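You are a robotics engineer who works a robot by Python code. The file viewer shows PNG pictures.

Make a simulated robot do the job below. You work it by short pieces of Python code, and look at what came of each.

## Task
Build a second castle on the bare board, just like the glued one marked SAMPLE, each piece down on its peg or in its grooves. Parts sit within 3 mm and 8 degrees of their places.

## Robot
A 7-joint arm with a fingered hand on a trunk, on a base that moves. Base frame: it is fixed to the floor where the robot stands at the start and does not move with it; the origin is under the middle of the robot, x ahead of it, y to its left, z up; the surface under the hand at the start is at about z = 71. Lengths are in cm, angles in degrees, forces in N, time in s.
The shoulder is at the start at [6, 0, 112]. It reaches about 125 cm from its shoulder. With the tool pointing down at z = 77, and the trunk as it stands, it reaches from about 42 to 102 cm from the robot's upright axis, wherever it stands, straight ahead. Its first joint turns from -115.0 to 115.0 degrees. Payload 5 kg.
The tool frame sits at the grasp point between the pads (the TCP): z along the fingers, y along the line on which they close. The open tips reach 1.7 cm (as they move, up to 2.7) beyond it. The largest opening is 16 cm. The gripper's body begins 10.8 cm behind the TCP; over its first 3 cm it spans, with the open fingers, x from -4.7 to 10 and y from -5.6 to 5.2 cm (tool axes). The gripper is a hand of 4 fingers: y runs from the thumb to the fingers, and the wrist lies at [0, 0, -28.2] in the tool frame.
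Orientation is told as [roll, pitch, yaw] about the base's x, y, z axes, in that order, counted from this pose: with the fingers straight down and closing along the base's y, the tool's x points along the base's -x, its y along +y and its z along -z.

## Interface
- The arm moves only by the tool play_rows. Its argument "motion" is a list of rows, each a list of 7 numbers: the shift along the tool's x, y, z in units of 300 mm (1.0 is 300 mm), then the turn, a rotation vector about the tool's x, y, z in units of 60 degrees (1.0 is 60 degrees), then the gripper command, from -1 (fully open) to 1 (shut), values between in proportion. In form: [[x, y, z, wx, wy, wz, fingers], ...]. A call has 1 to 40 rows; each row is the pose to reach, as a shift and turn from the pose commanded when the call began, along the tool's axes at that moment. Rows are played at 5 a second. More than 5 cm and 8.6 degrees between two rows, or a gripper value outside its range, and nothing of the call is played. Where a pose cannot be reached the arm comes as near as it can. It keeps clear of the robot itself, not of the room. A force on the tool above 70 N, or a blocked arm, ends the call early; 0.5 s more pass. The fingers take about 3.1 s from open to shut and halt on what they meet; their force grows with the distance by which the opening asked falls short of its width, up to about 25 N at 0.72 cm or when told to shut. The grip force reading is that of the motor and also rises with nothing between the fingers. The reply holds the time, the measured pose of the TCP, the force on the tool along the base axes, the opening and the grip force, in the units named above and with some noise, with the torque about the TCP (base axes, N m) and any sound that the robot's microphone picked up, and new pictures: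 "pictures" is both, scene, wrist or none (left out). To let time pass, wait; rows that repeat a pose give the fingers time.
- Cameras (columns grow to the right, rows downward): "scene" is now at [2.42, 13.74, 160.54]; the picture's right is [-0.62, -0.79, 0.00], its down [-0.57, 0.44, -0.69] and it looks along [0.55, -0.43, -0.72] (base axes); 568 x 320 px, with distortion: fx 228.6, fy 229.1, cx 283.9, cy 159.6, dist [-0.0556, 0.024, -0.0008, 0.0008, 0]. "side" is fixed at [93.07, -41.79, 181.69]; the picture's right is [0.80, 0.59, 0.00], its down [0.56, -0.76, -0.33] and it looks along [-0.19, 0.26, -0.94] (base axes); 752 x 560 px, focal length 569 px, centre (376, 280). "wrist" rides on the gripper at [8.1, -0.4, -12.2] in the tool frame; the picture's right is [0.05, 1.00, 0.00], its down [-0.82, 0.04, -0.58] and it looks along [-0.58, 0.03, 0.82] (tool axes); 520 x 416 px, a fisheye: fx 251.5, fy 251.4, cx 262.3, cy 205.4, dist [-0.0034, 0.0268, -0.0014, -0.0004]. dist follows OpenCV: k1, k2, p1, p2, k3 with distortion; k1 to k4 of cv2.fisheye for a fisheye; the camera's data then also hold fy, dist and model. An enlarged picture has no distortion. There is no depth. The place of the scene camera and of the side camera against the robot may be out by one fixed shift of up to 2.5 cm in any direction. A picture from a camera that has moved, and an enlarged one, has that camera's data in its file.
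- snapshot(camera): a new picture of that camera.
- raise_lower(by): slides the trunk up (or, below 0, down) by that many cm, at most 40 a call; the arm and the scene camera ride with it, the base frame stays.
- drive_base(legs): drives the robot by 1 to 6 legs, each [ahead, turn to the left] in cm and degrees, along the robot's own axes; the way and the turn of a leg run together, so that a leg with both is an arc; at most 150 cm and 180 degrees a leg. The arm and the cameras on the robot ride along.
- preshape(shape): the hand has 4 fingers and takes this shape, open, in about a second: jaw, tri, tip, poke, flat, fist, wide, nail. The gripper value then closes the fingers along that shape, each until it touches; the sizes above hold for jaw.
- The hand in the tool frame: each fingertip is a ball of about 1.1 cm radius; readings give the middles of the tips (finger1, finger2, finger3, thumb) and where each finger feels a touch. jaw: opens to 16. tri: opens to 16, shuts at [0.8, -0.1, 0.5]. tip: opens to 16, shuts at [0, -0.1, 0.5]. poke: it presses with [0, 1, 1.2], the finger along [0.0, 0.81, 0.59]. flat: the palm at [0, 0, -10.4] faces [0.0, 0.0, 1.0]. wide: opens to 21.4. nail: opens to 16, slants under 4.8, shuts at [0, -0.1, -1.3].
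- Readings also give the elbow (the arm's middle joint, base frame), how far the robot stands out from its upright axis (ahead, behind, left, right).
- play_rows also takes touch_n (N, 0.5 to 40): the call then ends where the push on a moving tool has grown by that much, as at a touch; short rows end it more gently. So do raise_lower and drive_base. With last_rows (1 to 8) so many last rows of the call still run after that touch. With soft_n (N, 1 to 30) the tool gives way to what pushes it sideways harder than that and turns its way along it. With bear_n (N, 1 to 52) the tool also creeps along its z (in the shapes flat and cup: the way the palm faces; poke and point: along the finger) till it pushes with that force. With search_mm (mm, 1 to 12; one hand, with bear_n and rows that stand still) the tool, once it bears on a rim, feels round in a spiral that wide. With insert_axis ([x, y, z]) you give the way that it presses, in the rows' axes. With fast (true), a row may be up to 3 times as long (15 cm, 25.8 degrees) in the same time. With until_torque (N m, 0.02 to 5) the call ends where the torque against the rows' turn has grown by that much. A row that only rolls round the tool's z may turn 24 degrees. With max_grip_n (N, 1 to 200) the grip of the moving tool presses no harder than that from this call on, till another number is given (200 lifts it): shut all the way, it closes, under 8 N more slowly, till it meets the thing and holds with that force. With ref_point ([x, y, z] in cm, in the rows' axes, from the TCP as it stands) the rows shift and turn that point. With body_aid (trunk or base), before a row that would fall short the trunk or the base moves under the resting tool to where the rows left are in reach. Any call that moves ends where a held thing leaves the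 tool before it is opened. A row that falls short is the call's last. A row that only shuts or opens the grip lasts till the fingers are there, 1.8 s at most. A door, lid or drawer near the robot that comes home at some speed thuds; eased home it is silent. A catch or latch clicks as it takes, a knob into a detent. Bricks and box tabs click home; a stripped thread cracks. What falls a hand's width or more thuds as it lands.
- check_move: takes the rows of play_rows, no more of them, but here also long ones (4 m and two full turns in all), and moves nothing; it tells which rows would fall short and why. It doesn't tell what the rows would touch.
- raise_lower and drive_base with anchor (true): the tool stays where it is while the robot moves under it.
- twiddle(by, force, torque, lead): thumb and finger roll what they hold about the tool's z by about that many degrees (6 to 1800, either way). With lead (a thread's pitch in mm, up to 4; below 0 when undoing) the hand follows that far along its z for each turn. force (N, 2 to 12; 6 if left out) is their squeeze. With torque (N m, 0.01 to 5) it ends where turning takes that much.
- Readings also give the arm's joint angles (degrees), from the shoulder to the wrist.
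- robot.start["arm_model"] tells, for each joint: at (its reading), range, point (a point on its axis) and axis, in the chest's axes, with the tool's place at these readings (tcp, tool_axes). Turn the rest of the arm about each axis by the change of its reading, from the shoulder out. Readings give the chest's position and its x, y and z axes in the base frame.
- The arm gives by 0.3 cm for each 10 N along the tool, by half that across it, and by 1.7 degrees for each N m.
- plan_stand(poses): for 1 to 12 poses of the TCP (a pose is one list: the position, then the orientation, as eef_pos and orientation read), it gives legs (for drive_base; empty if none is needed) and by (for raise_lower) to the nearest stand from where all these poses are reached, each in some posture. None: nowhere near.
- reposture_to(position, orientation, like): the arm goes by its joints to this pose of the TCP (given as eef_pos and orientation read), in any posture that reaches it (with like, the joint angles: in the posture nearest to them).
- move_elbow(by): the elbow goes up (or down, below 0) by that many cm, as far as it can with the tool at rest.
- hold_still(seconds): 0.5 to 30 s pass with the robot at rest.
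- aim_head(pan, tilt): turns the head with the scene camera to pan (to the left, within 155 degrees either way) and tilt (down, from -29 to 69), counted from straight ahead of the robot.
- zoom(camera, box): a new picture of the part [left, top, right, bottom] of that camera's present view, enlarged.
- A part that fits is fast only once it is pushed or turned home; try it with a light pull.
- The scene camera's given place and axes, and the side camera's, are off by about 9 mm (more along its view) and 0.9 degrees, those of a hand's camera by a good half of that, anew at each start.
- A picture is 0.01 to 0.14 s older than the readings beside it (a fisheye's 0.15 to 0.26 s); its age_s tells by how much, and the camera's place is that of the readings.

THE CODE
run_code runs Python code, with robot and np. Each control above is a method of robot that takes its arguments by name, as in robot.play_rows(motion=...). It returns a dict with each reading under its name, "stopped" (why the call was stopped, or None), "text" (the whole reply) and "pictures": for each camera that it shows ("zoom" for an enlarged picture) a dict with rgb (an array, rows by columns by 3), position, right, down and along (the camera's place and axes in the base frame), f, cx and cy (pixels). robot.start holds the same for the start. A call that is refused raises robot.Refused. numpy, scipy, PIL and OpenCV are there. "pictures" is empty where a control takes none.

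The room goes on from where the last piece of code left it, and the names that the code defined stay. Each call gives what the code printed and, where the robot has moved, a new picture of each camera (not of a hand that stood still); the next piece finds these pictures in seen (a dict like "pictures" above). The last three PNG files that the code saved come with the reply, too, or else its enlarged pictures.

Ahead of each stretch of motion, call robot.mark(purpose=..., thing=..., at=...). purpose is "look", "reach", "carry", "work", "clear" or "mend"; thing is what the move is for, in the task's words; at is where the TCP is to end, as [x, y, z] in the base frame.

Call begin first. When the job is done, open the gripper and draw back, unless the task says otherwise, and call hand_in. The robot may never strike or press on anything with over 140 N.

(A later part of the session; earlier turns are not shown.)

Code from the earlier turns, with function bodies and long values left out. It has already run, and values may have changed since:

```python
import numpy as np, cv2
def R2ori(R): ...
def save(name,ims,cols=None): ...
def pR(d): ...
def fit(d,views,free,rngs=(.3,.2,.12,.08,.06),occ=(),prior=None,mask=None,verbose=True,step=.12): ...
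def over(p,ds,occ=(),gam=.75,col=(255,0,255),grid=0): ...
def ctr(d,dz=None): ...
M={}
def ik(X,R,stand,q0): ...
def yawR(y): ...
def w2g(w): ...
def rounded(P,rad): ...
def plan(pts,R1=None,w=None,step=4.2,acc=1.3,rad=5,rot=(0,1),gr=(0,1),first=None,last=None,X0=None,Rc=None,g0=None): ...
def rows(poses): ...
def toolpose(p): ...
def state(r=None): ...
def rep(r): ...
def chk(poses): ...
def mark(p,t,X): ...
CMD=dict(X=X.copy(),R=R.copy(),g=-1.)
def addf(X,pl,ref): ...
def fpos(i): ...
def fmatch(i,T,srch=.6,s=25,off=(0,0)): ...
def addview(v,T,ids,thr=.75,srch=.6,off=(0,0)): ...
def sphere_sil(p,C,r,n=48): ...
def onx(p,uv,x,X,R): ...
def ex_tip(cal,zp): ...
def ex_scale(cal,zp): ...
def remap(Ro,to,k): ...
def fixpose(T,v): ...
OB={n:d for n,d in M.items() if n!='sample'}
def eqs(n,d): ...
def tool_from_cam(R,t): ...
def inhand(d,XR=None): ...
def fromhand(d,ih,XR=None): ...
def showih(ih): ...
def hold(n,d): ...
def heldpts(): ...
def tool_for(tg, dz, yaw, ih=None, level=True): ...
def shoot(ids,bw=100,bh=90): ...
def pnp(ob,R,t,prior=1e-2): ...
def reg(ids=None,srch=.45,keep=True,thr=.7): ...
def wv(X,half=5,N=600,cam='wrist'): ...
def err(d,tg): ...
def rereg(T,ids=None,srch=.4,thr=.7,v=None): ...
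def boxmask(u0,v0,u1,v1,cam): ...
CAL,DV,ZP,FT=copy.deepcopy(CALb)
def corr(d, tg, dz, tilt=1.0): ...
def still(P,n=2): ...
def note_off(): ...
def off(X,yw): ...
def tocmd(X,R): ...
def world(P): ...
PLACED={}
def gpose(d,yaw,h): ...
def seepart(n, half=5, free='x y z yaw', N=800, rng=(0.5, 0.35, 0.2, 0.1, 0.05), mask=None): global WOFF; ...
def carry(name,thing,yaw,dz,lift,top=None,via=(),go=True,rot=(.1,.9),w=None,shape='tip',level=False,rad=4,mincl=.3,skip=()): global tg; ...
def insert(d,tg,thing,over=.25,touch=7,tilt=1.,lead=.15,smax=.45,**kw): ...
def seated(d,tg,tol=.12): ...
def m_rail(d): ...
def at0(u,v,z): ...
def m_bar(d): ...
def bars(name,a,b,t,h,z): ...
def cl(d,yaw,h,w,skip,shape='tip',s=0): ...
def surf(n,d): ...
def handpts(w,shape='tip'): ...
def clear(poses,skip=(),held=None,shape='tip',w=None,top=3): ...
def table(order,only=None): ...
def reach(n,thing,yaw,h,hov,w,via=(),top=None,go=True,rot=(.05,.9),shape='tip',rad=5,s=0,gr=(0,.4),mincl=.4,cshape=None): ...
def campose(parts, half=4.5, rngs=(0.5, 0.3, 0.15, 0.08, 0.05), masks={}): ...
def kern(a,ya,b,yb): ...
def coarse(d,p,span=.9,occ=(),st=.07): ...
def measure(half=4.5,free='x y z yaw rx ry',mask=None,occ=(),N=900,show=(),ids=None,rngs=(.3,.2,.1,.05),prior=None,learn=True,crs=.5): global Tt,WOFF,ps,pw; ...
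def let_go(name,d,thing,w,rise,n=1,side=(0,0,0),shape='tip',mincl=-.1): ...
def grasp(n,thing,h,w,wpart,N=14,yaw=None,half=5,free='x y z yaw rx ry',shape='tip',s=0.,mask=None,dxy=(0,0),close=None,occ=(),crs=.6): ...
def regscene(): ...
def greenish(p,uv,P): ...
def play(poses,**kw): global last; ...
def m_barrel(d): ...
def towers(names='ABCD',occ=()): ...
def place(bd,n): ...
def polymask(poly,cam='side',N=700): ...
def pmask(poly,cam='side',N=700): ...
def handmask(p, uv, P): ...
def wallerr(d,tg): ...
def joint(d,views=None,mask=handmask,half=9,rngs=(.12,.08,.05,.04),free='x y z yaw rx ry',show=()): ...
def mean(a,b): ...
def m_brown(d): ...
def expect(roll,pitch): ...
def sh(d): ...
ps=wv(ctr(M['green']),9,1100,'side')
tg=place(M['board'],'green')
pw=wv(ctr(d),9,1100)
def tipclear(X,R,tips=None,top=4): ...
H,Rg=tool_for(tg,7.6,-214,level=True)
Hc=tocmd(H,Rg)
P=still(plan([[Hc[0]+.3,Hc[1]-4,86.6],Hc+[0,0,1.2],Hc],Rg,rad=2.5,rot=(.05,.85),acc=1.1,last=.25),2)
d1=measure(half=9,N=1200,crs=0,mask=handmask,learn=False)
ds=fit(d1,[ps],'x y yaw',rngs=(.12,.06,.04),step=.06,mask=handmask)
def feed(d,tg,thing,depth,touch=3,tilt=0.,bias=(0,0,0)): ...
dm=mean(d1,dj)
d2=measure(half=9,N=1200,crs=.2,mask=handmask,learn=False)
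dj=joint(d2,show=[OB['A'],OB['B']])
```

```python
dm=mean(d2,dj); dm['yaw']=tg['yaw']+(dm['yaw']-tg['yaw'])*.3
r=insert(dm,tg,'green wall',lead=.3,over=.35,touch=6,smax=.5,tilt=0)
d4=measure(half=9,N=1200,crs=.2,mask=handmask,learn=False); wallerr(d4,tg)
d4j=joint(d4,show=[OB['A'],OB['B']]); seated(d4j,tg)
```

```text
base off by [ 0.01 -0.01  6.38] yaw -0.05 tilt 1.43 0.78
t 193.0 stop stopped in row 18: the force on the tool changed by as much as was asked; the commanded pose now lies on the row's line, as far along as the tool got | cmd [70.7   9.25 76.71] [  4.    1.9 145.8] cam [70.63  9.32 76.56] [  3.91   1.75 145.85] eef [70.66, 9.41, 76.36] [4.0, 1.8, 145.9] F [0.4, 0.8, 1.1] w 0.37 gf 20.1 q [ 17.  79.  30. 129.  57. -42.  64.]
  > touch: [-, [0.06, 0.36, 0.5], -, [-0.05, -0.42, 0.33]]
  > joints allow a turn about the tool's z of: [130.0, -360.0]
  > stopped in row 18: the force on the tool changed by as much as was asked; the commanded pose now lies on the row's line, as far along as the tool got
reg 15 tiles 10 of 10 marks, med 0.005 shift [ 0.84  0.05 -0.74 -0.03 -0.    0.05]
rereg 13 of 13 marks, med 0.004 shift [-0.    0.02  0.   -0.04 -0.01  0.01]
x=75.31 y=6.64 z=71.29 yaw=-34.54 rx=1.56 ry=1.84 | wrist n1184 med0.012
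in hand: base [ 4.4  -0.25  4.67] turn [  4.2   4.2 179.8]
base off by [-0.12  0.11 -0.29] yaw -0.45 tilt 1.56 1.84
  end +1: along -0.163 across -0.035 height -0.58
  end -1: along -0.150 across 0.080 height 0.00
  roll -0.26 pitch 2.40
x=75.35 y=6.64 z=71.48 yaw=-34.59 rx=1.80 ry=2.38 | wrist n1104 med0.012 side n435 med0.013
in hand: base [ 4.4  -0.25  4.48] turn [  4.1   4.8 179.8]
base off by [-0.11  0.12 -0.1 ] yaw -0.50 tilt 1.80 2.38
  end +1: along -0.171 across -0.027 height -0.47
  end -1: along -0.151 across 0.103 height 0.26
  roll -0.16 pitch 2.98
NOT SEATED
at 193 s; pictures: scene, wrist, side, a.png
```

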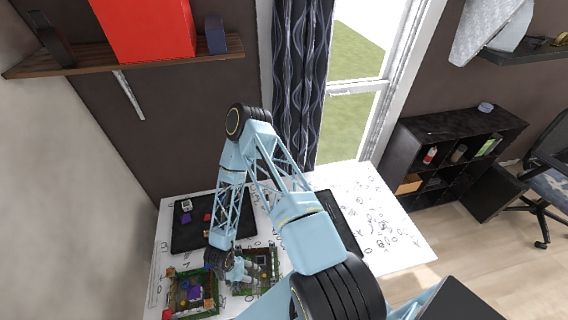

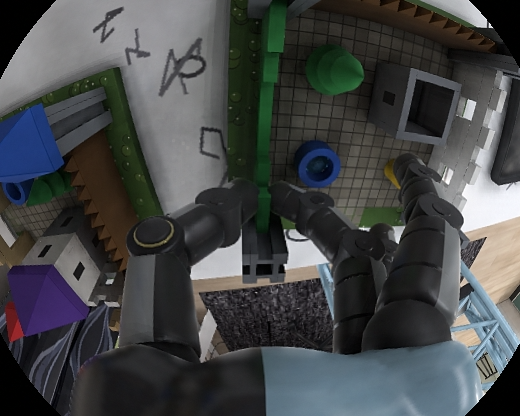

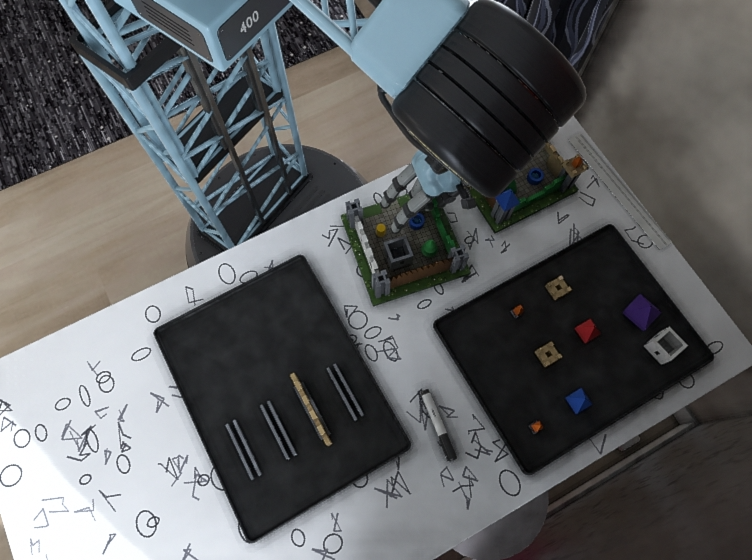

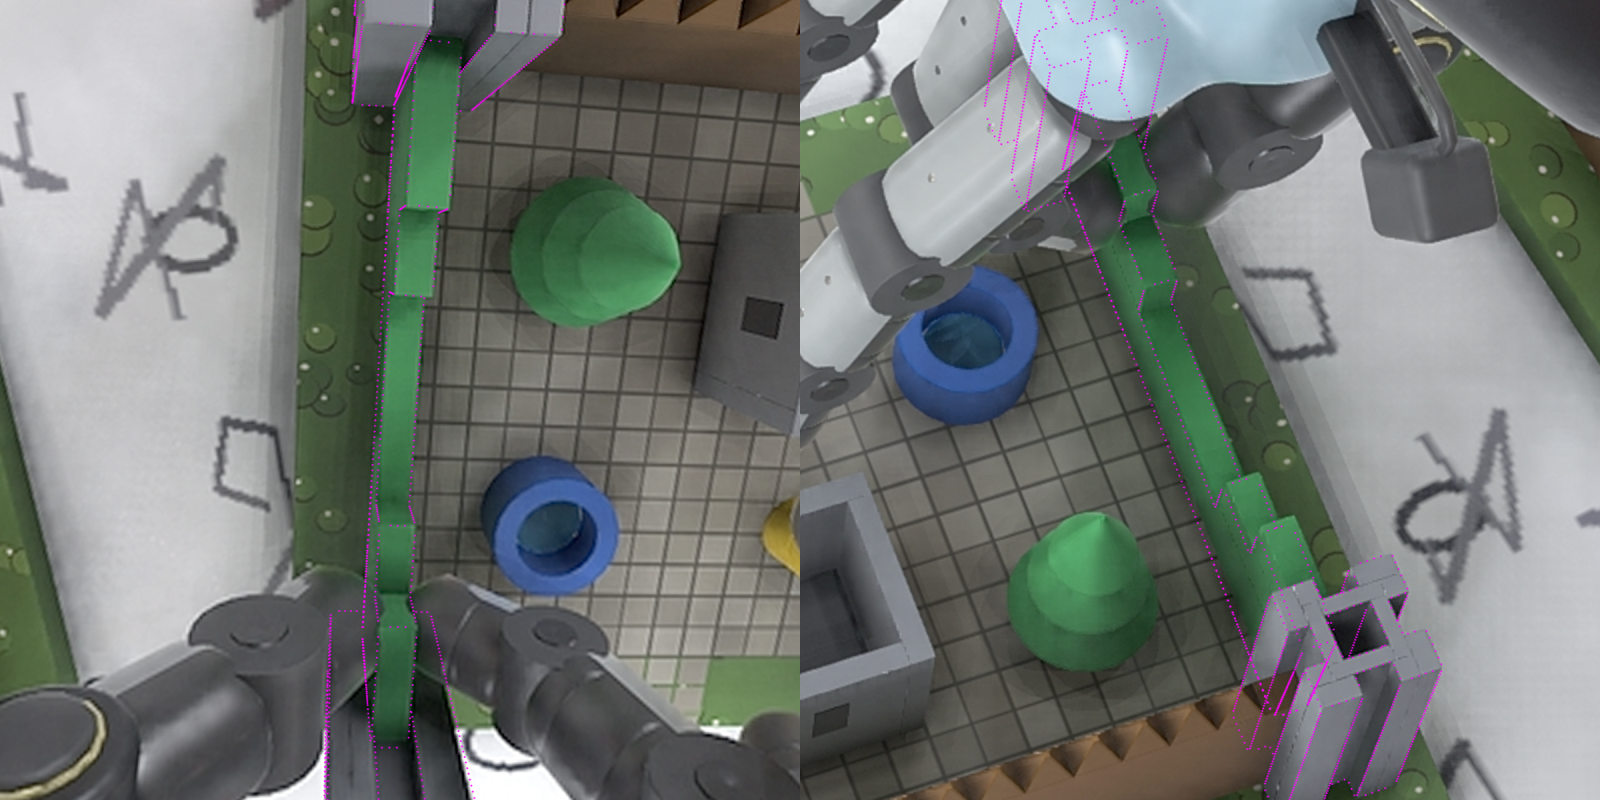

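```python
d0=dict(d4,x=tg['x'],y=tg['y'],z=tg['z'],yaw=tg['yaw'],rx=0,ry=0)
oc=[OB['A'],OB['B'],OB['brown']]
e1=fit(d0,[pw],'x y z yaw rx ry',rngs=(.12,.08,.05,.04),step=.06,mask=handmask,occ=oc); wallerr(e1,tg)
e2=fit(d0,[pw,ps],'x y z yaw rx ry',rngs=(.12,.08,.05,.04),step=.06,mask=handmask,occ=oc); wallerr(e2,tg); showih(inhand(e2))
save('a',[cv2.resize(over(p,[e2],occ=oc,gam=.6),(1000,1000),interpolation=cv2.INTER_AREA) for p in (pw,ps)])
```

```text
x=75.34 y=6.66 z=71.52 yaw=-34.33 rx=0.21 ry=0.25 | wrist n946 med0.009
  end +1: along -0.004 across 0.008 height -0.10
  end -1: along -0.003 across 0.067 height -0.02
  roll -0.03 pitch 0.32
x=75.36 y=6.66 z=71.65 yaw=-34.37 rx=0.37 ry=0.41 | wrist n925 med0.010 side n625 med0.010
  end +1: along 0.001 across 0.020 height -0.00
  end -1: along 0.001 across 0.089 height 0.13
  roll -0.08 pitch 0.54
in hand: base [ 4.57 -0.25  4.31] turn [  4.    2.4 179.9]
at 193 s; pictures: a.png
```

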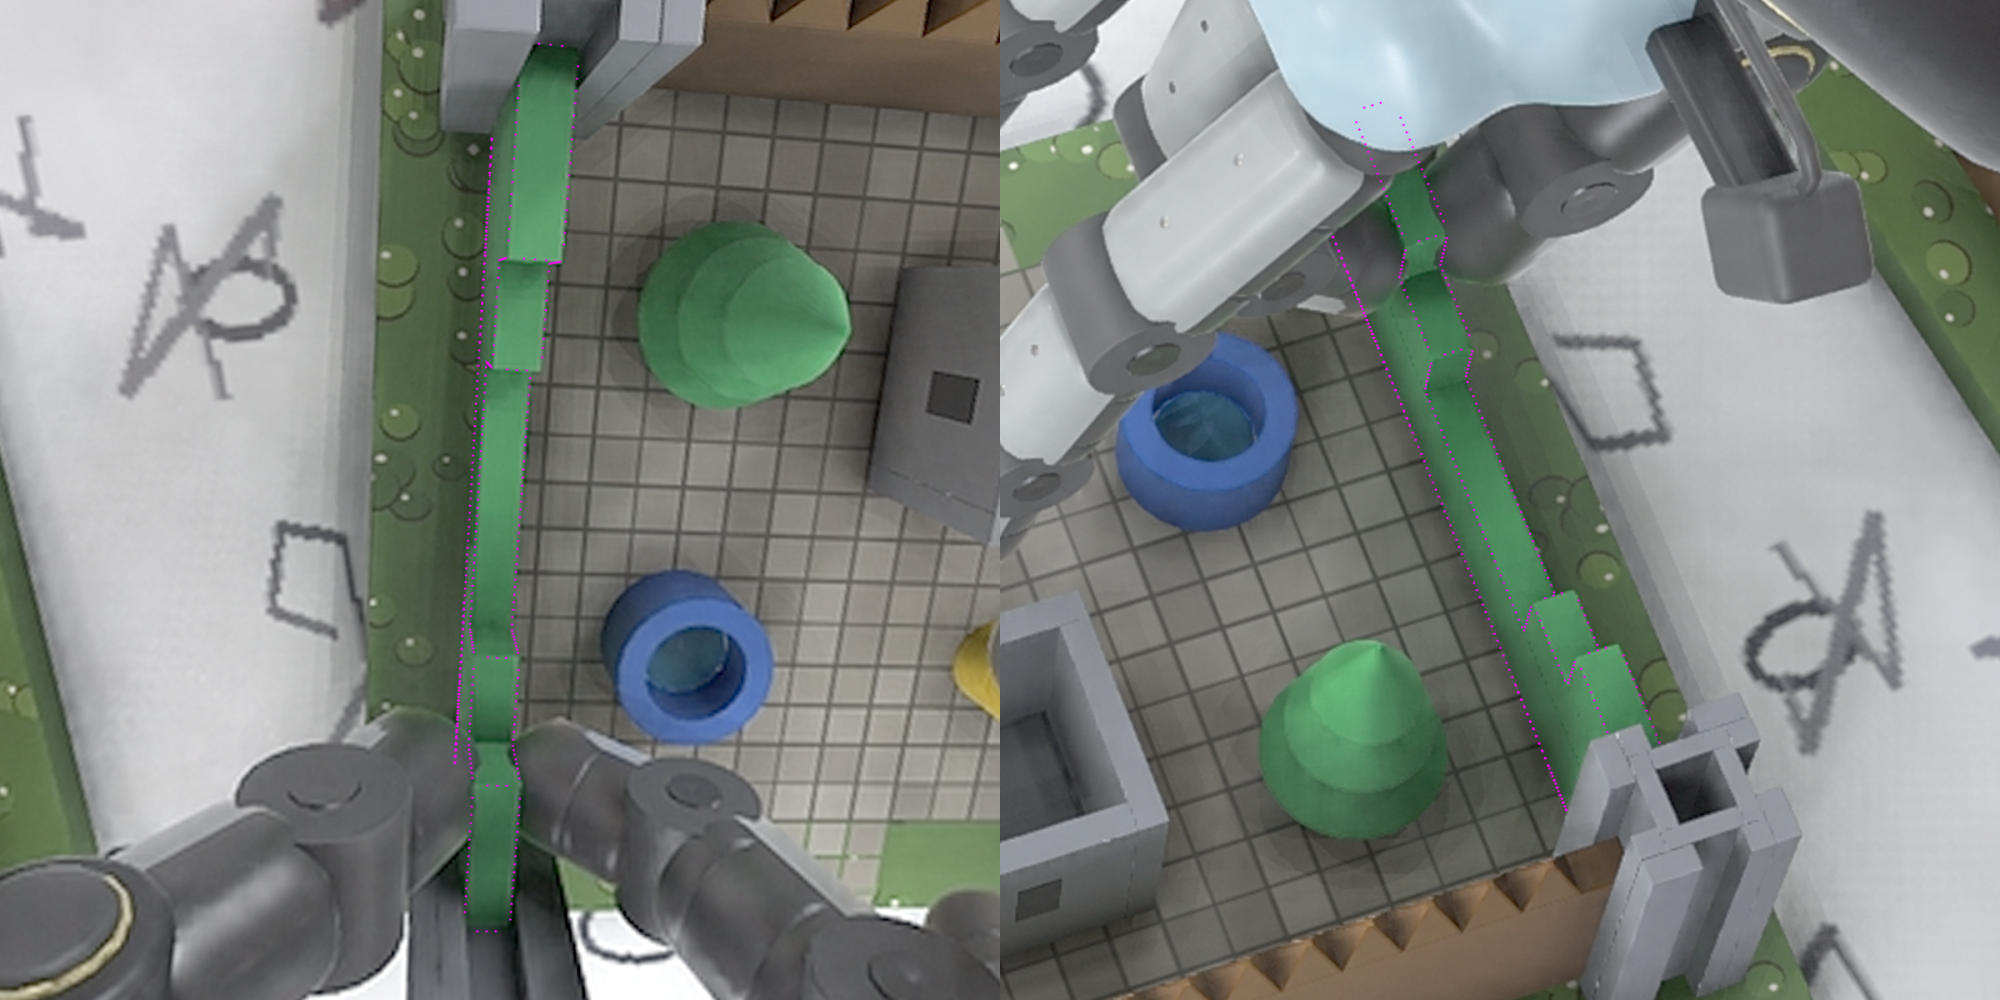

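```python
r=let_go('green',dict(e2,z=ZP['board'],rx=0,ry=0,zc=0),'green wall',2.0,6.0)
table([('tan','tan',[('tip',0,4.0,2.0)]),('kw','kw',[('tip',0,2.6,5.8)]),('purple','purple',[('tip',0,.6,6.3)]),('red','red',[('tip',0,.6,4.5)]),('blue','blue',[('tip',0,.6,4.5)]),
 ('bat2','batA',[('tip',0,.7,4.5)]),('bat1','batC',[('tip',0,.7,4.5)]),('f2','fA',[('tip',0,1.35,2.3)]),('f1','fC',[('tip',0,1.35,2.3)])])
for j in robot.start['arm_model']['joints'] if 'joints' in robot.start['arm_model'] else []: print(j.get('range'))
```

```text
clear [('green', 0.55), ('A', 0.95), ('D', 1.17)] every row is in reach
t 195.3 stop None | cmd [70.7   9.25 82.71] [  4.    1.9 145.8] cam [70.68  9.12 82.53] [  3.89   1.71 145.93] eef [70.56, 9.2, 82.51] [4.0, 1.8, 145.9] F [0.7, 0.3, 0.2] w 2.23 gf 0.1 q [ 18.  72.  33. 134.  62. -41.  63.]
  > joints allow a turn about the tool's z of: [130.0, -360.0]
tan tip 0 PICK  -203:rail_brown 3.0 | -23:rimN0_2 2.5
       tan PLACE -124:kg -0.9 | 55:well 2.6
kw tip 0 PICK  -195:rimF2_2 1.9 | -105:purple 0.3 | -15:rimF3_1 2.2 | 74:purple 0.2
       kw PLACE -213:white 0.7 | -123:brown 0.8 | -33:B 0.1 | 56:D 0.2
purple tip 0 PICK  -189:red -1.0 | -99:rimF3_0 -0.2 | -9:rimF3_1 0.7 | 80:bat2 2.9
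       purple PLACE -214:P_kw 0.9 | -124:P_kw 0.9 | -34:P_kw 0.8 | 55:P_kw 0.9
red tip 0 PICK  -203:bat1 0.2 | -113:rimF2_3 2.5 | -23:bat1 2.6 | 66:bat2 0.2
       red PLACE -214:D 0.9 | -124:P_purple -1.1 | -34:D 0.9 | 55:D 0.9
blue tip 0 PICK  -203:f1 1.2 | -113:rimF2_1 1.0 | -23:rimF2_2 1.5 | 66:bat1 0.2
       blue PLACE -213:P_purple -0.9 | -123:B 0.9 | -33:brown 0.8 | 56:B 0.9
bat2 tip 0 PICK  -203:f2 1.2 | -113:rimF0_2 1.1 | -23:rimF0_0 1.6 | 66:rimF0_2 1.0
       batA PLACE -214:A 0.9 | -124:A 0.9 | -34:S_purple 0.5 | 55:A 0.9
bat1 tip 0 PICK  -203:rimF1_2 2.4 | -113:rimF2_2 2.7 | -23:- 9.0 | 66:f2 1.2
       batC PLACE -214:C 0.9 | -124:C 0.9 | -34:P_purple 0.4 | 55:P_purple 0.4
f2 tip 0 PICK  -203:rimF0_4 1.6 | -113:rimF0_3 2.2 | -23:rimF0_1 1.8 | 66:P_blue 0.0
       fA PLACE -214:P_batA 0.2 | -124:P_batA 0.2 | -34:P_batA 0.2 | 55:P_batA 0.2
f1 tip 0 PICK  -203:rimF1_3 2.3 | -113:rimF2_0 2.3 | -23:rimF2_1 1.9 | 66:rimF1_1 1.9
       fC PLACE -214:P_batC 0.2 | -124:P_batC 0.2 | -34:P_batC 0.2 | 55:P_batC 0.2
at 195 s; pictures: scene, wrist, side
```

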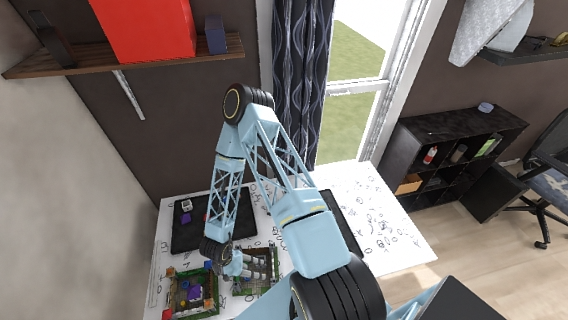

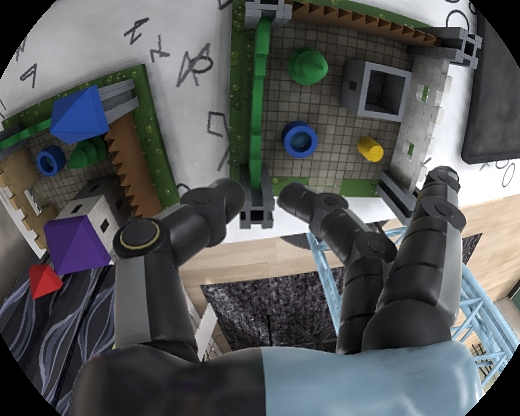

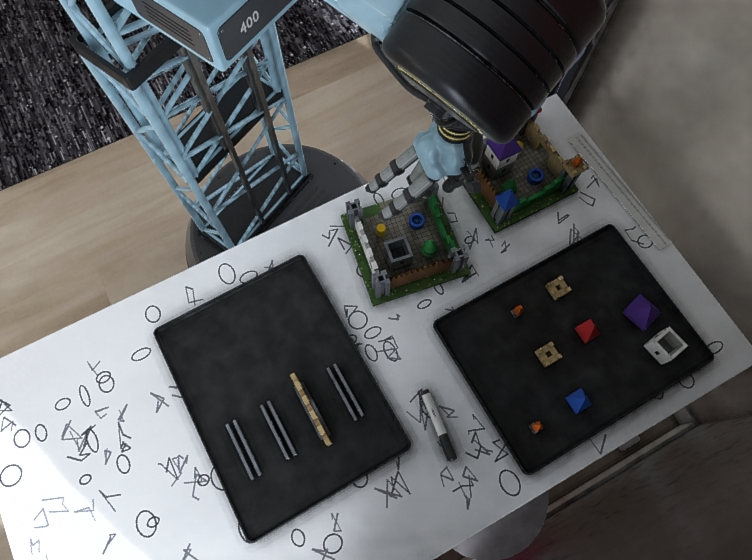

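```python
print({k:(v if k!='joints' else '') for k,v in robot.start['arm_model'].items()} if isinstance(robot.start['arm_model'],dict) else robot.start['arm_model'])
tt=place(M['board'],'tan'); print(sh(tt))
def seq(L):
    P=[]; X0,R0_=CMD['X'],CMD['R']
    for X,y in L:
        Q=plan([np.array(X,float)],yawR(y),X0=X0,Rc=R0_,step=12,acc=12); Q=[Q[len(Q)//3],Q[2*len(Q)//3],Q[-1]] if len(Q)>3 else Q; P+=Q; X0,R0_=Q[-1][0],Q[-1][1]
    return P
Gp=tocmd(*gpose(M['tan'],-203.4,4.0)); Gt=tocmd(*gpose(tt,56,4.0)); print(Gp,Gt)
P=seq([(Gp+[0,0,6],-203.4),(Gp,-203.4),(Gp+[0,0,9],-203.4),(Gt+[0,0,9],-304),(Gt,-304)])
print(len(P),robot.check_move(motion=rows(P))['text'][:900])
P=seq([((CMD['X']+Gp)/2+[0,0,5],-120),(Gp+[0,0,6],-23.4),(Gp,-23.4),(Gp+[0,0,9],-23.4),(Gt+[0,0,9],56),(Gt,56)])
print(len(P),robot.check_move(motion=rows(P))['text'][:900])
```

```text
{'at': [32.36, 31.47, 22.09, 101.13, -14.73, 50.24, -93.72], 'range': [[-112.0, 112.0], [-18.0, 155.0], [-147.0, 147.0], [2.0, 147.0], [-164.0, 164.0], [-115.0, 115.0], [-172.0, 172.0]], 'point': [[5.99, 0.0, -9.99], [5.99, 0.0, 0.01], [12.59, -4.18, 12.78], [31.75, -14.4, 40.5], [45.66, -16.4, 34.29], [69.71, -17.95, 14.26], [69.72, -17.94, 7.26]], 'axis': [[0.0001, 0.0, -1.0], [0.5352, 0.8447, 0.0], [0.4409, -0.2794, 0.853], [0.225, 0.9544, 0.1963], [0.7675, -0.0495, -0.6392], [0.0649, 0.9979, 0.0007], [0.0006, 0.0007, -1.0]], 'slides': [False, False, False, False, False, False, False], 'tcp': [69.73, -17.93, -13.91], 'tool_axes': [[-1.0, 0.0001, -0.0006], [0.0001, 1.0, 0.0007], [0.0006, 0.0007, -1.0]]}
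{'m_': 'm_tan', 'x': 64.155, 'y': 4.494, 'z': 71.584, 'yaw': 55.894, 'L': 14.131, 't': 0.809, 'h': 4.614, 'mw': 1.567, 'mp': 3.005, 'mh': 5.427, 'gw': 3.78, 'gh': 3.419, 'sym': 180, 'rx': 0, 'ry': 0, 'gap': 14.269}
[ 75.94 -37.85  76.21] [63.51  4.59 76.83]
12 every row is in reach
fingertips at the last pose, as now bent (base frame): [[51.8, 8.7, 77.6], [61.7, 5.7, 76.0], [54.8, 13.9, 78.0], [65.3, 3.3, 76.2]]
15 every row is in reach
fingertips at the last pose, as now bent (base frame): [[51.8, 8.7, 77.6], [61.7, 5.7, 76.0], [54.8, 13.9, 78.0], [65.3, 3.3, 76.2]]
at 195 s; pictures: scene, wrist, side
```

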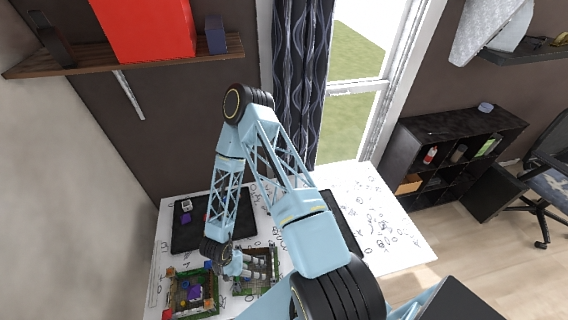

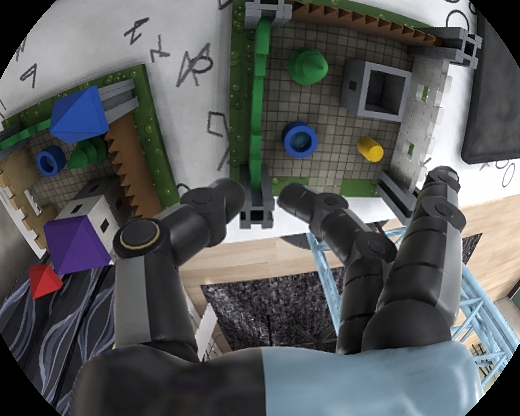

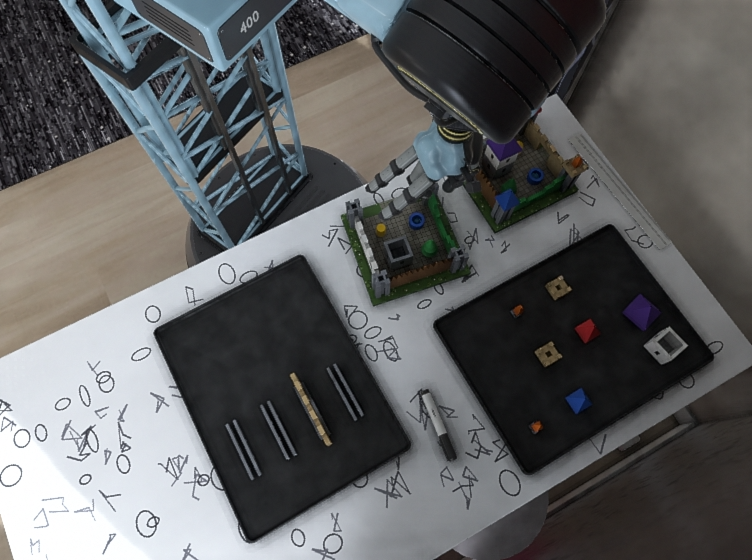

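```python
print(last['elbow'])
r=reach('tan','gate wall',-203.4,4.0,3.8,2.4,via=[CMD['X']+[0,-1,1.8]],top=84,s=0)
if r:
    im,e=seepart('tan',half=9,free='x y z yaw',N=1100,mask=handmask)
    towers('ABCD',occ=[OB['white'],OB['brown'],OB['green']])
    n='green'; p=wv(ctr(OB[n]),9,1100,'side'); e=fit(dict(OB[n],z=ZP['board'],zc=0),[p],'x y yaw',rngs=(.12,.06,.04),step=.06,occ=[OB[k] for k in ['A','B','tree','brown']]); wallerr(e,place(M['board'],n)); OB[n]=e; PLACED[n]=e
    p=wv(ctr(M['board']),12,1200,'side')
    save('a',[cv2.resize(im,(900,900),interpolation=cv2.INTER_AREA),cv2.resize(over(p,[e],occ=[OB[k] for k in ['A','B','tree','brown']]),(900,900),interpolation=cv2.INTER_AREA)])
```

```text
[81.9, -12.73, 148.66]
17 every row is in reach [('tan', 1.91), ('A', 3.07), ('brown', 4.61)] at grasp [('rail_tan', 1.86), ('tray', 2.75), ('rail_brown', 2.97)]
t 198.8 stop None | cmd [ 75.94 -37.85  80.01] [  0.    0.  156.6] cam [ 76.23 -37.8   79.85] [ -0.17  -0.1  156.78] eef [76.04, -37.79, 79.82] [0.0, -0.1, 156.7] F [-1.0, 0.1, 0.2] w 2.49 gf 0.1 q [ 36.  66.  -7. 109.  49.   8.  25.]
  > mean force: [0.43, -0.3, -0.83]
  > joints allow a turn about the tool's z of: [170.0, -310.0]
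x=76.69 y=-37.71 z=70.92 yaw=-23.34 | wrist n357 med0.006
shift [ 0.15 -0.1  -0.03] yaw -0.11
offset [ 1.   -0.15 -0.89] turn [0.19 0.03 0.18]
A x=68.67 y=11.17 yaw=55.95 | side n1061 med0.010
   in board axes [0.01 0.05] yaw -0.02
B x=81.96 y=2.17 yaw=56.61 | side n1115 med0.011
   in board axes [0.03 0.03] yaw 0.64
C x=72.96 y=-11.16 yaw=55.67 | side n1225 med0.007
   in board axes [ 0.03 -0.03] yaw -0.30
D x=59.64 y=-2.15 yaw=-34.29 | side n1120 med0.007
   in board axes [-0.02 -0.01] yaw -0.26
x=75.38 y=6.68 yaw=-34.43 | side n832 med0.008
  end +1: along 0.044 across 0.019 height 0.00
  end -1: along 0.044 across 0.082 height 0.00
  roll 0.00 pitch 0.00
at 199 s; pictures: scene, wrist, side, a.png
```

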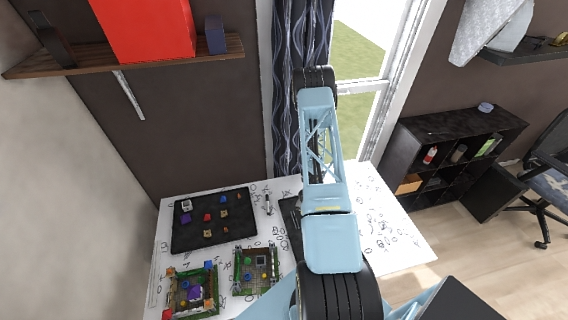

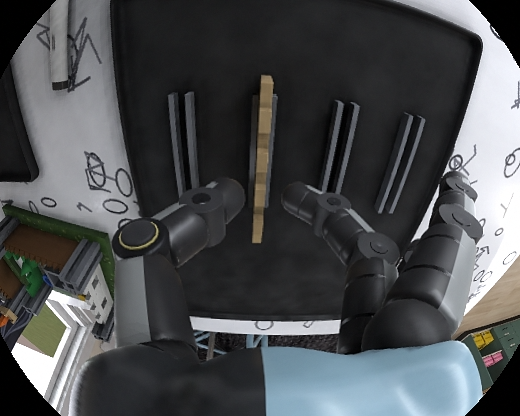

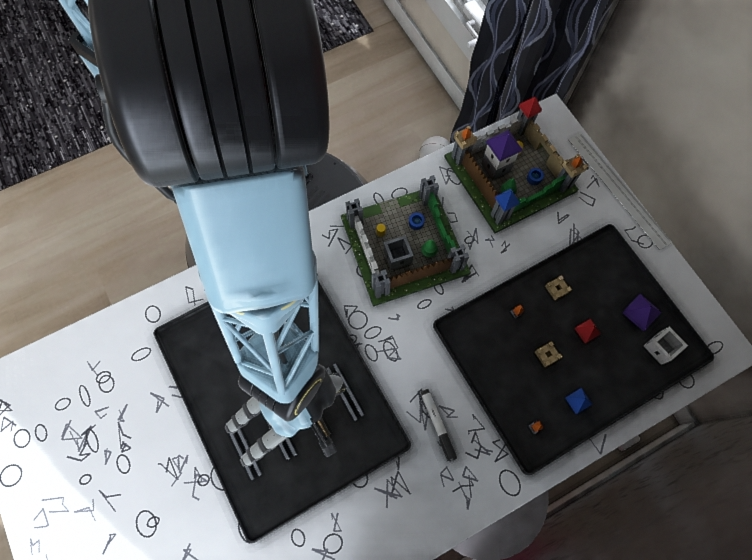

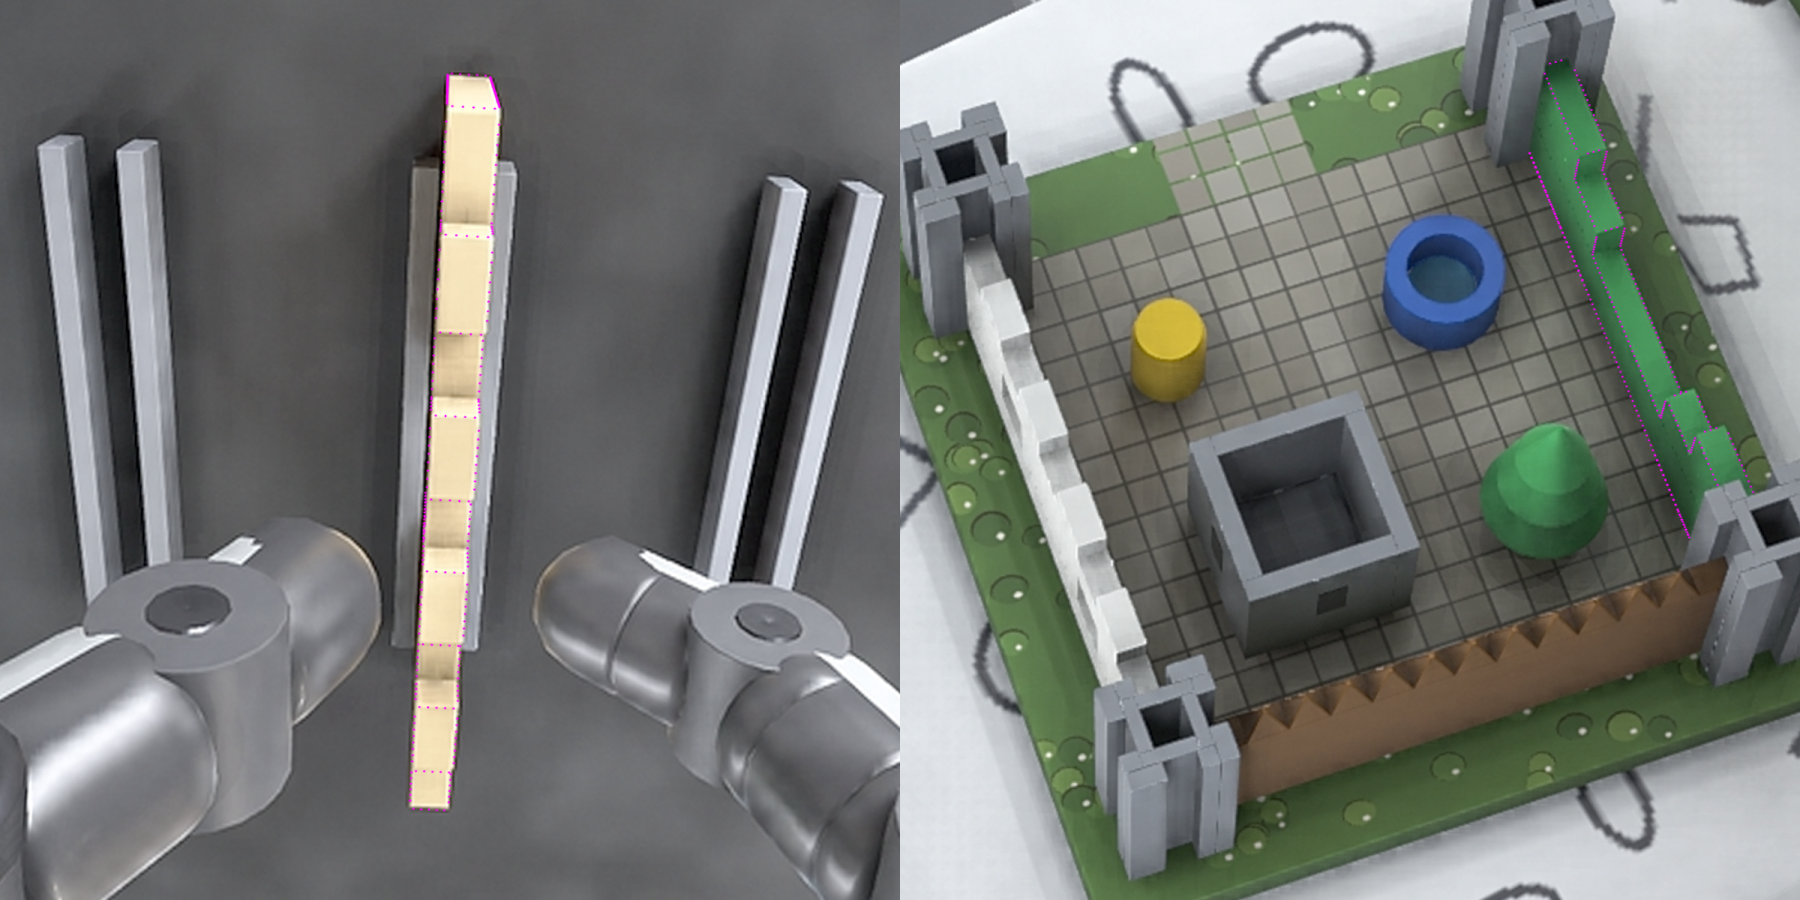

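```python
im=grasp('tan','gate wall',4.0,2.0,.8,N=18,half=8.5,s=0,dxy=(0,-.06),close=(1.3,0),occ=[OB['rail_tan']],mask=handmask,crs=.3)
save('a',[im])
expect(3.6,0.0)
carry('tan','gate wall',-304,7.6,9.5,top=86.3,level=True,go=False,w=.8,rot=(.15,.9))
```

```text
way down [('tan', 0.54), ('rail_tan', 1.76), ('tray', 2.75)]
t 201.9 stop None | cmd [ 75.82 -37.7   76.23] [  0.    0.  156.4] cam [ 76.06 -37.82  76.05] [  0.03  -0.05 156.71] eef [75.81, -37.79, 75.81] [0.0, -0.1, 156.7] F [-0.6, -0.8, 0.7] w 0.92 gf 18.2 q [ 38.  70.  -5. 106.  49.   6.  24.]
  > mean force: [-0.34, -0.19, 0.0]
  > touch: [-, [0.05, 0.34, 0.56], -, [0.03, -0.49, 0.39]]
  > joints allow a turn about the tool's z of: [170.0, -310.0]
[[3.05, 11.24, -0.5], [0.03, 1.1, 0.51], [-3.02, 11.22, -0.39], [-0.02, -1.48, 0.34]]
x=76.85 y=-37.77 z=70.97 yaw=-23.44 rx=0.76 ry=0.02 | wrist n438 med0.008
in hand: base [-0.03 -0.13  4.38] turn [  0.7   0.3 179.9]
in hand: base [-0.01 -0.33  4.37] turn [  3.6   0.  179.9]
22 every row is in reach [('A', 0.61), ('D', 0.61), ('rail_tan', 2.09), ('C', 2.52)] | seated [('well', 2.43), ('barrel', 2.54), ('board', 2.69)]
NOT PLAYED
at 202 s; pictures: scene, wrist, side, a.png
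```

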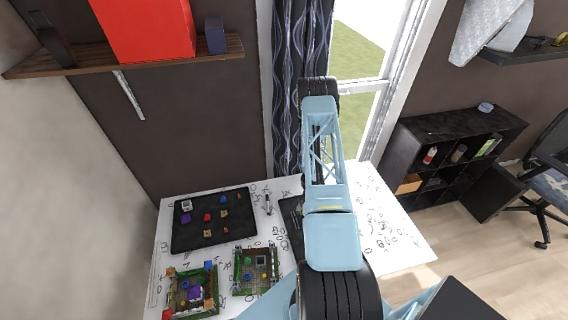

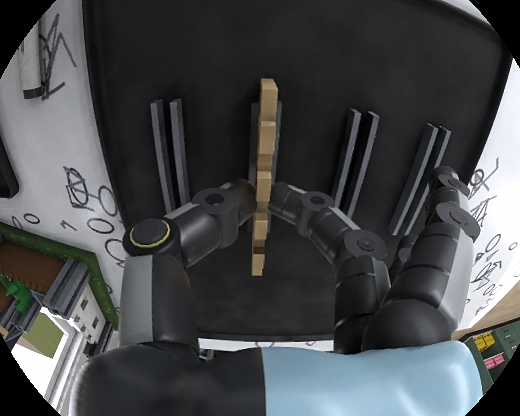

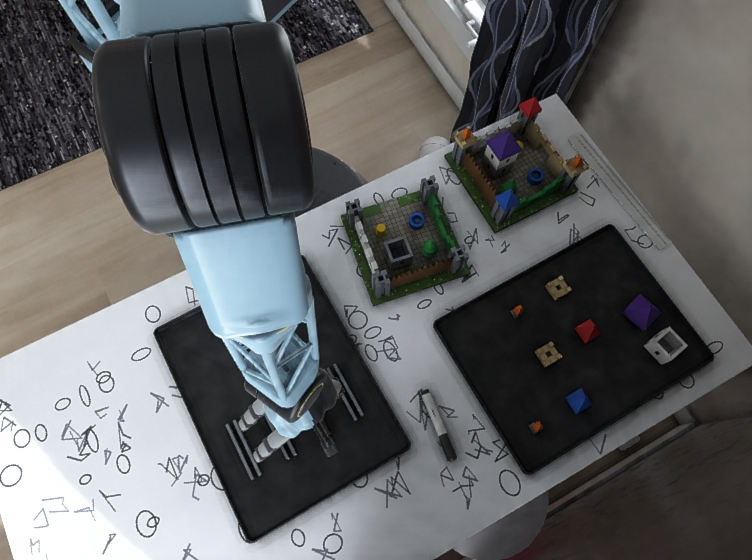

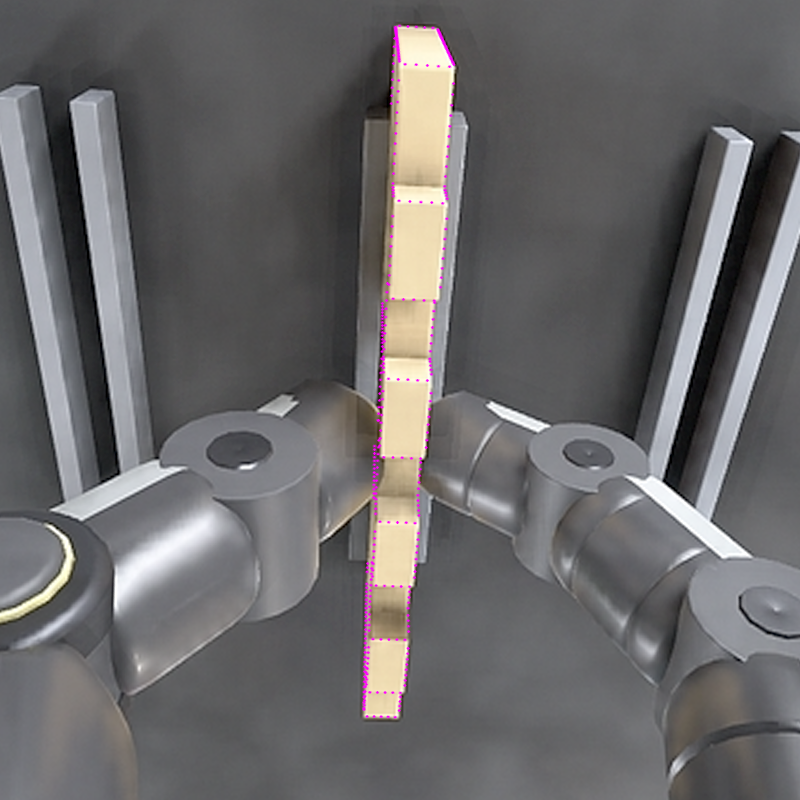

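```python
expect(3.0,0.2)
r=carry('tan','gate wall',-304,7.6,9.5,top=86.3,level=True,w=.8,rot=(.15,.9))
d1=measure(half=9,N=1200,crs=.4,mask=handmask); wallerr(d1,tg)
dj=joint(d1,show=[OB['A'],OB['D']]); print(last['elbow'])
```

```text
in hand: base [-0.03 -0.29  4.37] turn [  3.    0.2 179.9]
22 every row is in reach [('A', 0.61), ('D', 0.61), ('rail_tan', 2.08), ('C', 2.52)] | seated [('well', 2.44), ('barrel', 2.55), ('board', 2.72)]
t 206.4 stop None | cmd [63.54  4.56 84.36] [ 3.   0.2 56. ] cam [63.41  4.32 84.28] [ 3.21  0.31 56.38] eef [63.52, 4.49, 84.14] [3.3, 0.1, 56.4] F [-0.8, 0.4, -0.4] w 0.91 gf 18.0 q [ 47.  85.  43. 143.  55. -58. 137.]
  > mean force: [0.14, -0.29, -1.43]
  > touch: [-, [-0.03, 0.3, 0.39], -, [-0.01, -0.44, 0.34]]
  > joints allow a turn about the tool's z of: [50.0, -360.0]
reg 10 tiles 8 of 8 marks, med 0.005 shift [ 0.77  0.08 -0.78  0.1  -0.   -0.05]
rereg 9 of 9 marks, med 0.007 shift [ 0.02  0.01  0.01 -0.03  0.04  0.03]
offset [ 0.66 -0.13 -0.84] turn [0.09 0.27 0.32]
x=64.24 y=4.41 z=79.16 yaw=-123.70 rx=0.45 ry=0.78 | wrist n1068 med0.008
in hand: base [-0.03 -0.23  4.36] turn [  2.4   0.2 180. ]
base off by [ 0.03 -0.07  7.57] yaw 0.42 tilt 0.45 0.78
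  end +1: along -0.046 across -0.009 height 7.57
  end -1: along -0.045 across -0.113 height 7.58
  roll -0.90 pitch 0.07
x=64.24 y=4.40 z=79.25 yaw=-123.72 rx=0.60 ry=0.85 | wrist n1008 med0.008 side n443 med0.009
in hand: base [-0.03 -0.23  4.27] turn [  2.2   0.3 179.9]
base off by [ 0.02 -0.07  7.67] yaw 0.40 tilt 0.60 0.85
  end +1: along -0.048 across -0.013 height 7.67
  end -1: along -0.048 across -0.110 height 7.66
  roll -1.04 pitch -0.01
[71.31, -34.34, 137.82]
at 206 s; pictures: scene, wrist, side, a.png
```

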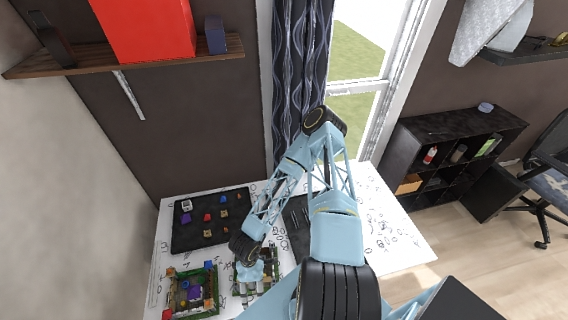

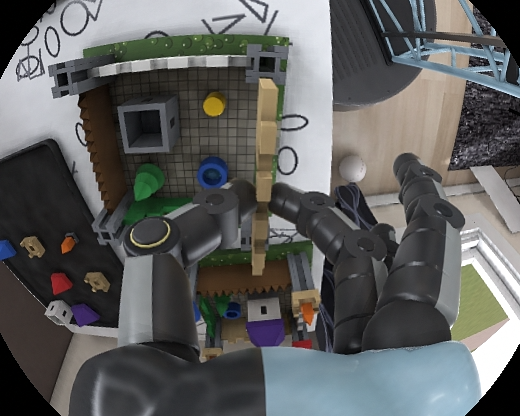

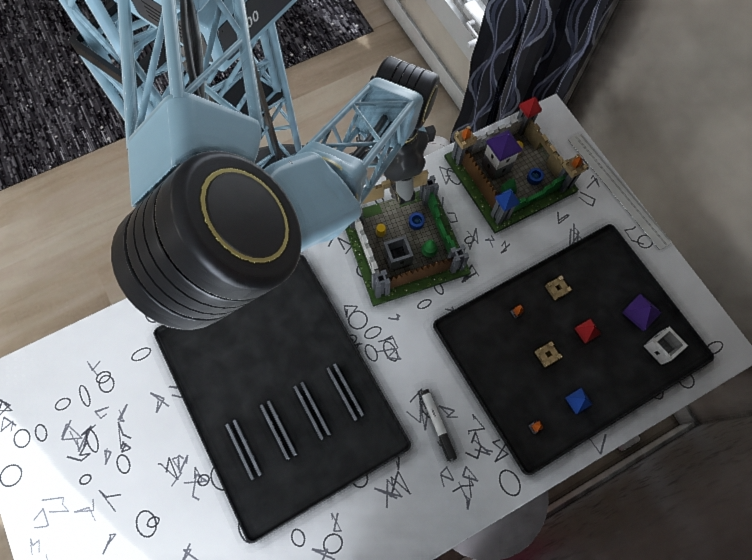

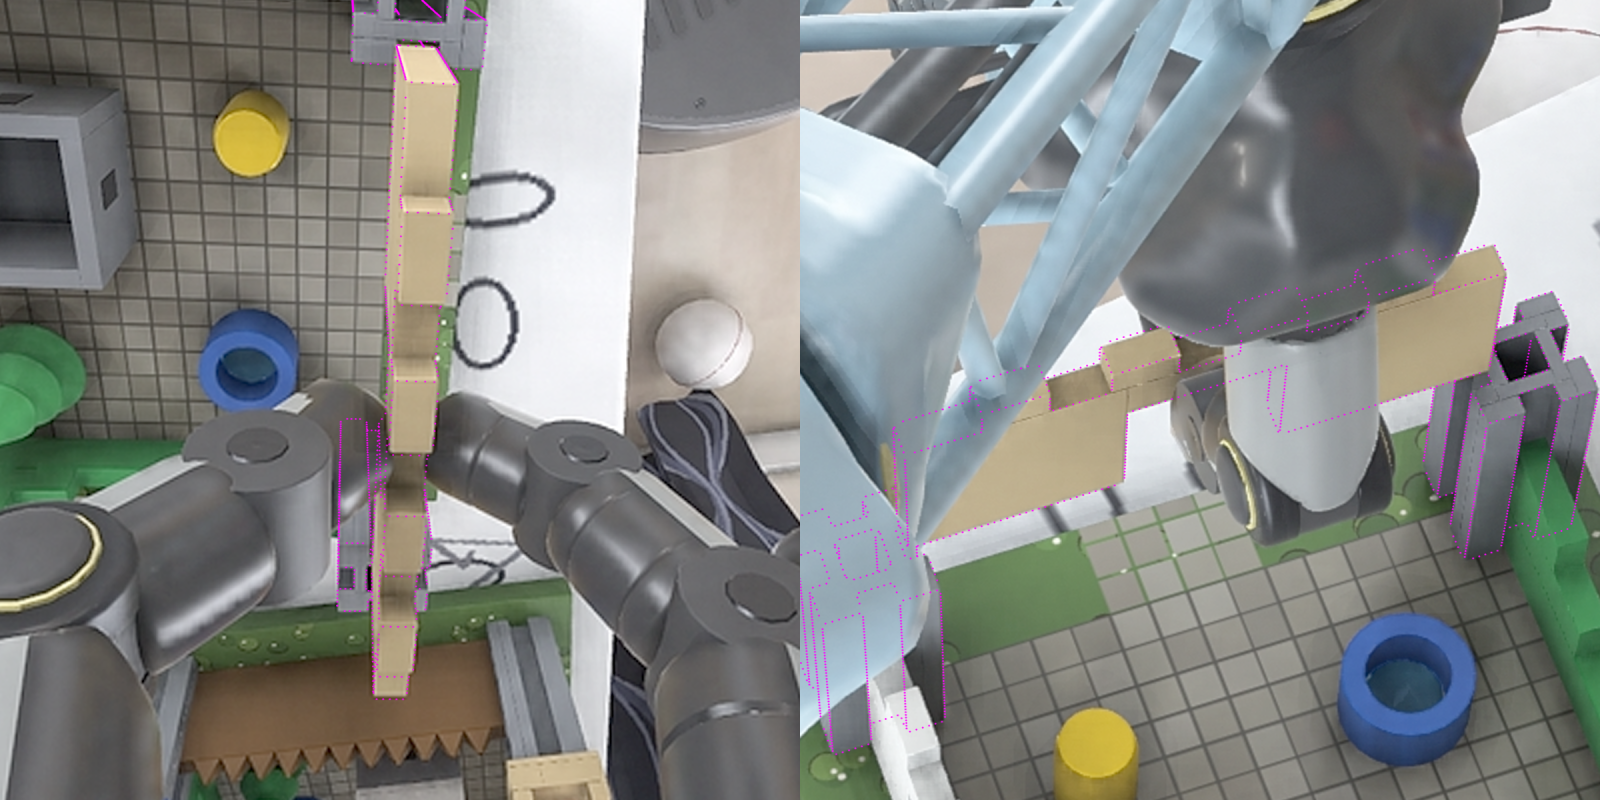

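```python
dm=mean(d1,dj)
r=feed(dm,tg,'gate wall',1.3)
d2=measure(half=9,N=1200,crs=.2,mask=handmask,learn=False); wallerr(d2,tg)
dj=joint(d2,show=[OB['A'],OB['D']])
```

```text
base off by [ 0.02 -0.07  7.62] yaw 0.41 tilt 0.52 0.82
t 208.6 stop None | cmd [63.51  4.63 83.06] [ 3.   0.2 55.6] cam [63.58  4.47 82.87] [ 3.19  0.2  55.83] eef [63.52, 4.53, 82.79] [3.3, 0.2, 55.9] F [0.0, 0.4, -0.7] w 0.91 gf 17.8 q [ 46.  86.  42. 142.  54. -58. 137.]
  > mean force: [-0.13, 0.04, -0.65]
  > touch: [-, [0.05, 0.28, 0.36], -, [-0.04, -0.5, 0.27]]
  > joints allow a turn about the tool's z of: [50.0, -360.0]
reg 11 tiles 7 of 7 marks, med 0.003 shift [ 0.66 -0.02 -0.68  0.15  0.07  0.08]
rereg 8 of 8 marks, med 0.003 shift [-0.02  0.01 -0.01 -0.03 -0.06 -0.  ]
x=64.26 y=4.49 z=77.82 yaw=-124.17 rx=0.63 ry=0.86 | wrist n1063 med0.008
in hand: base [-0.03 -0.22  4.37] turn [  2.2   0.2 179.9]
base off by [0.04 0.02 6.24] yaw -0.05 tilt 0.63 0.86
  end +1: along 0.039 across -0.031 height 6.24
  end -1: along 0.039 across -0.017 height 6.24
  roll -1.06 pitch -0.04
x=64.26 y=4.47 z=77.86 yaw=-124.15 rx=0.62 ry=0.96 | wrist n995 med0.008 side n382 med0.008
in hand: base [-0.01 -0.22  4.33] turn [  2.1   0.1 179.9]
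base off by [0.03 0.01 6.28] yaw -0.03 tilt 0.62 0.96
  end +1: along 0.022 across -0.027 height 6.28
  end -1: along 0.022 across -0.018 height 6.28
  roll -1.14 pitch 0.03
at 209 s; pictures: scene, wrist, side, a.png
```

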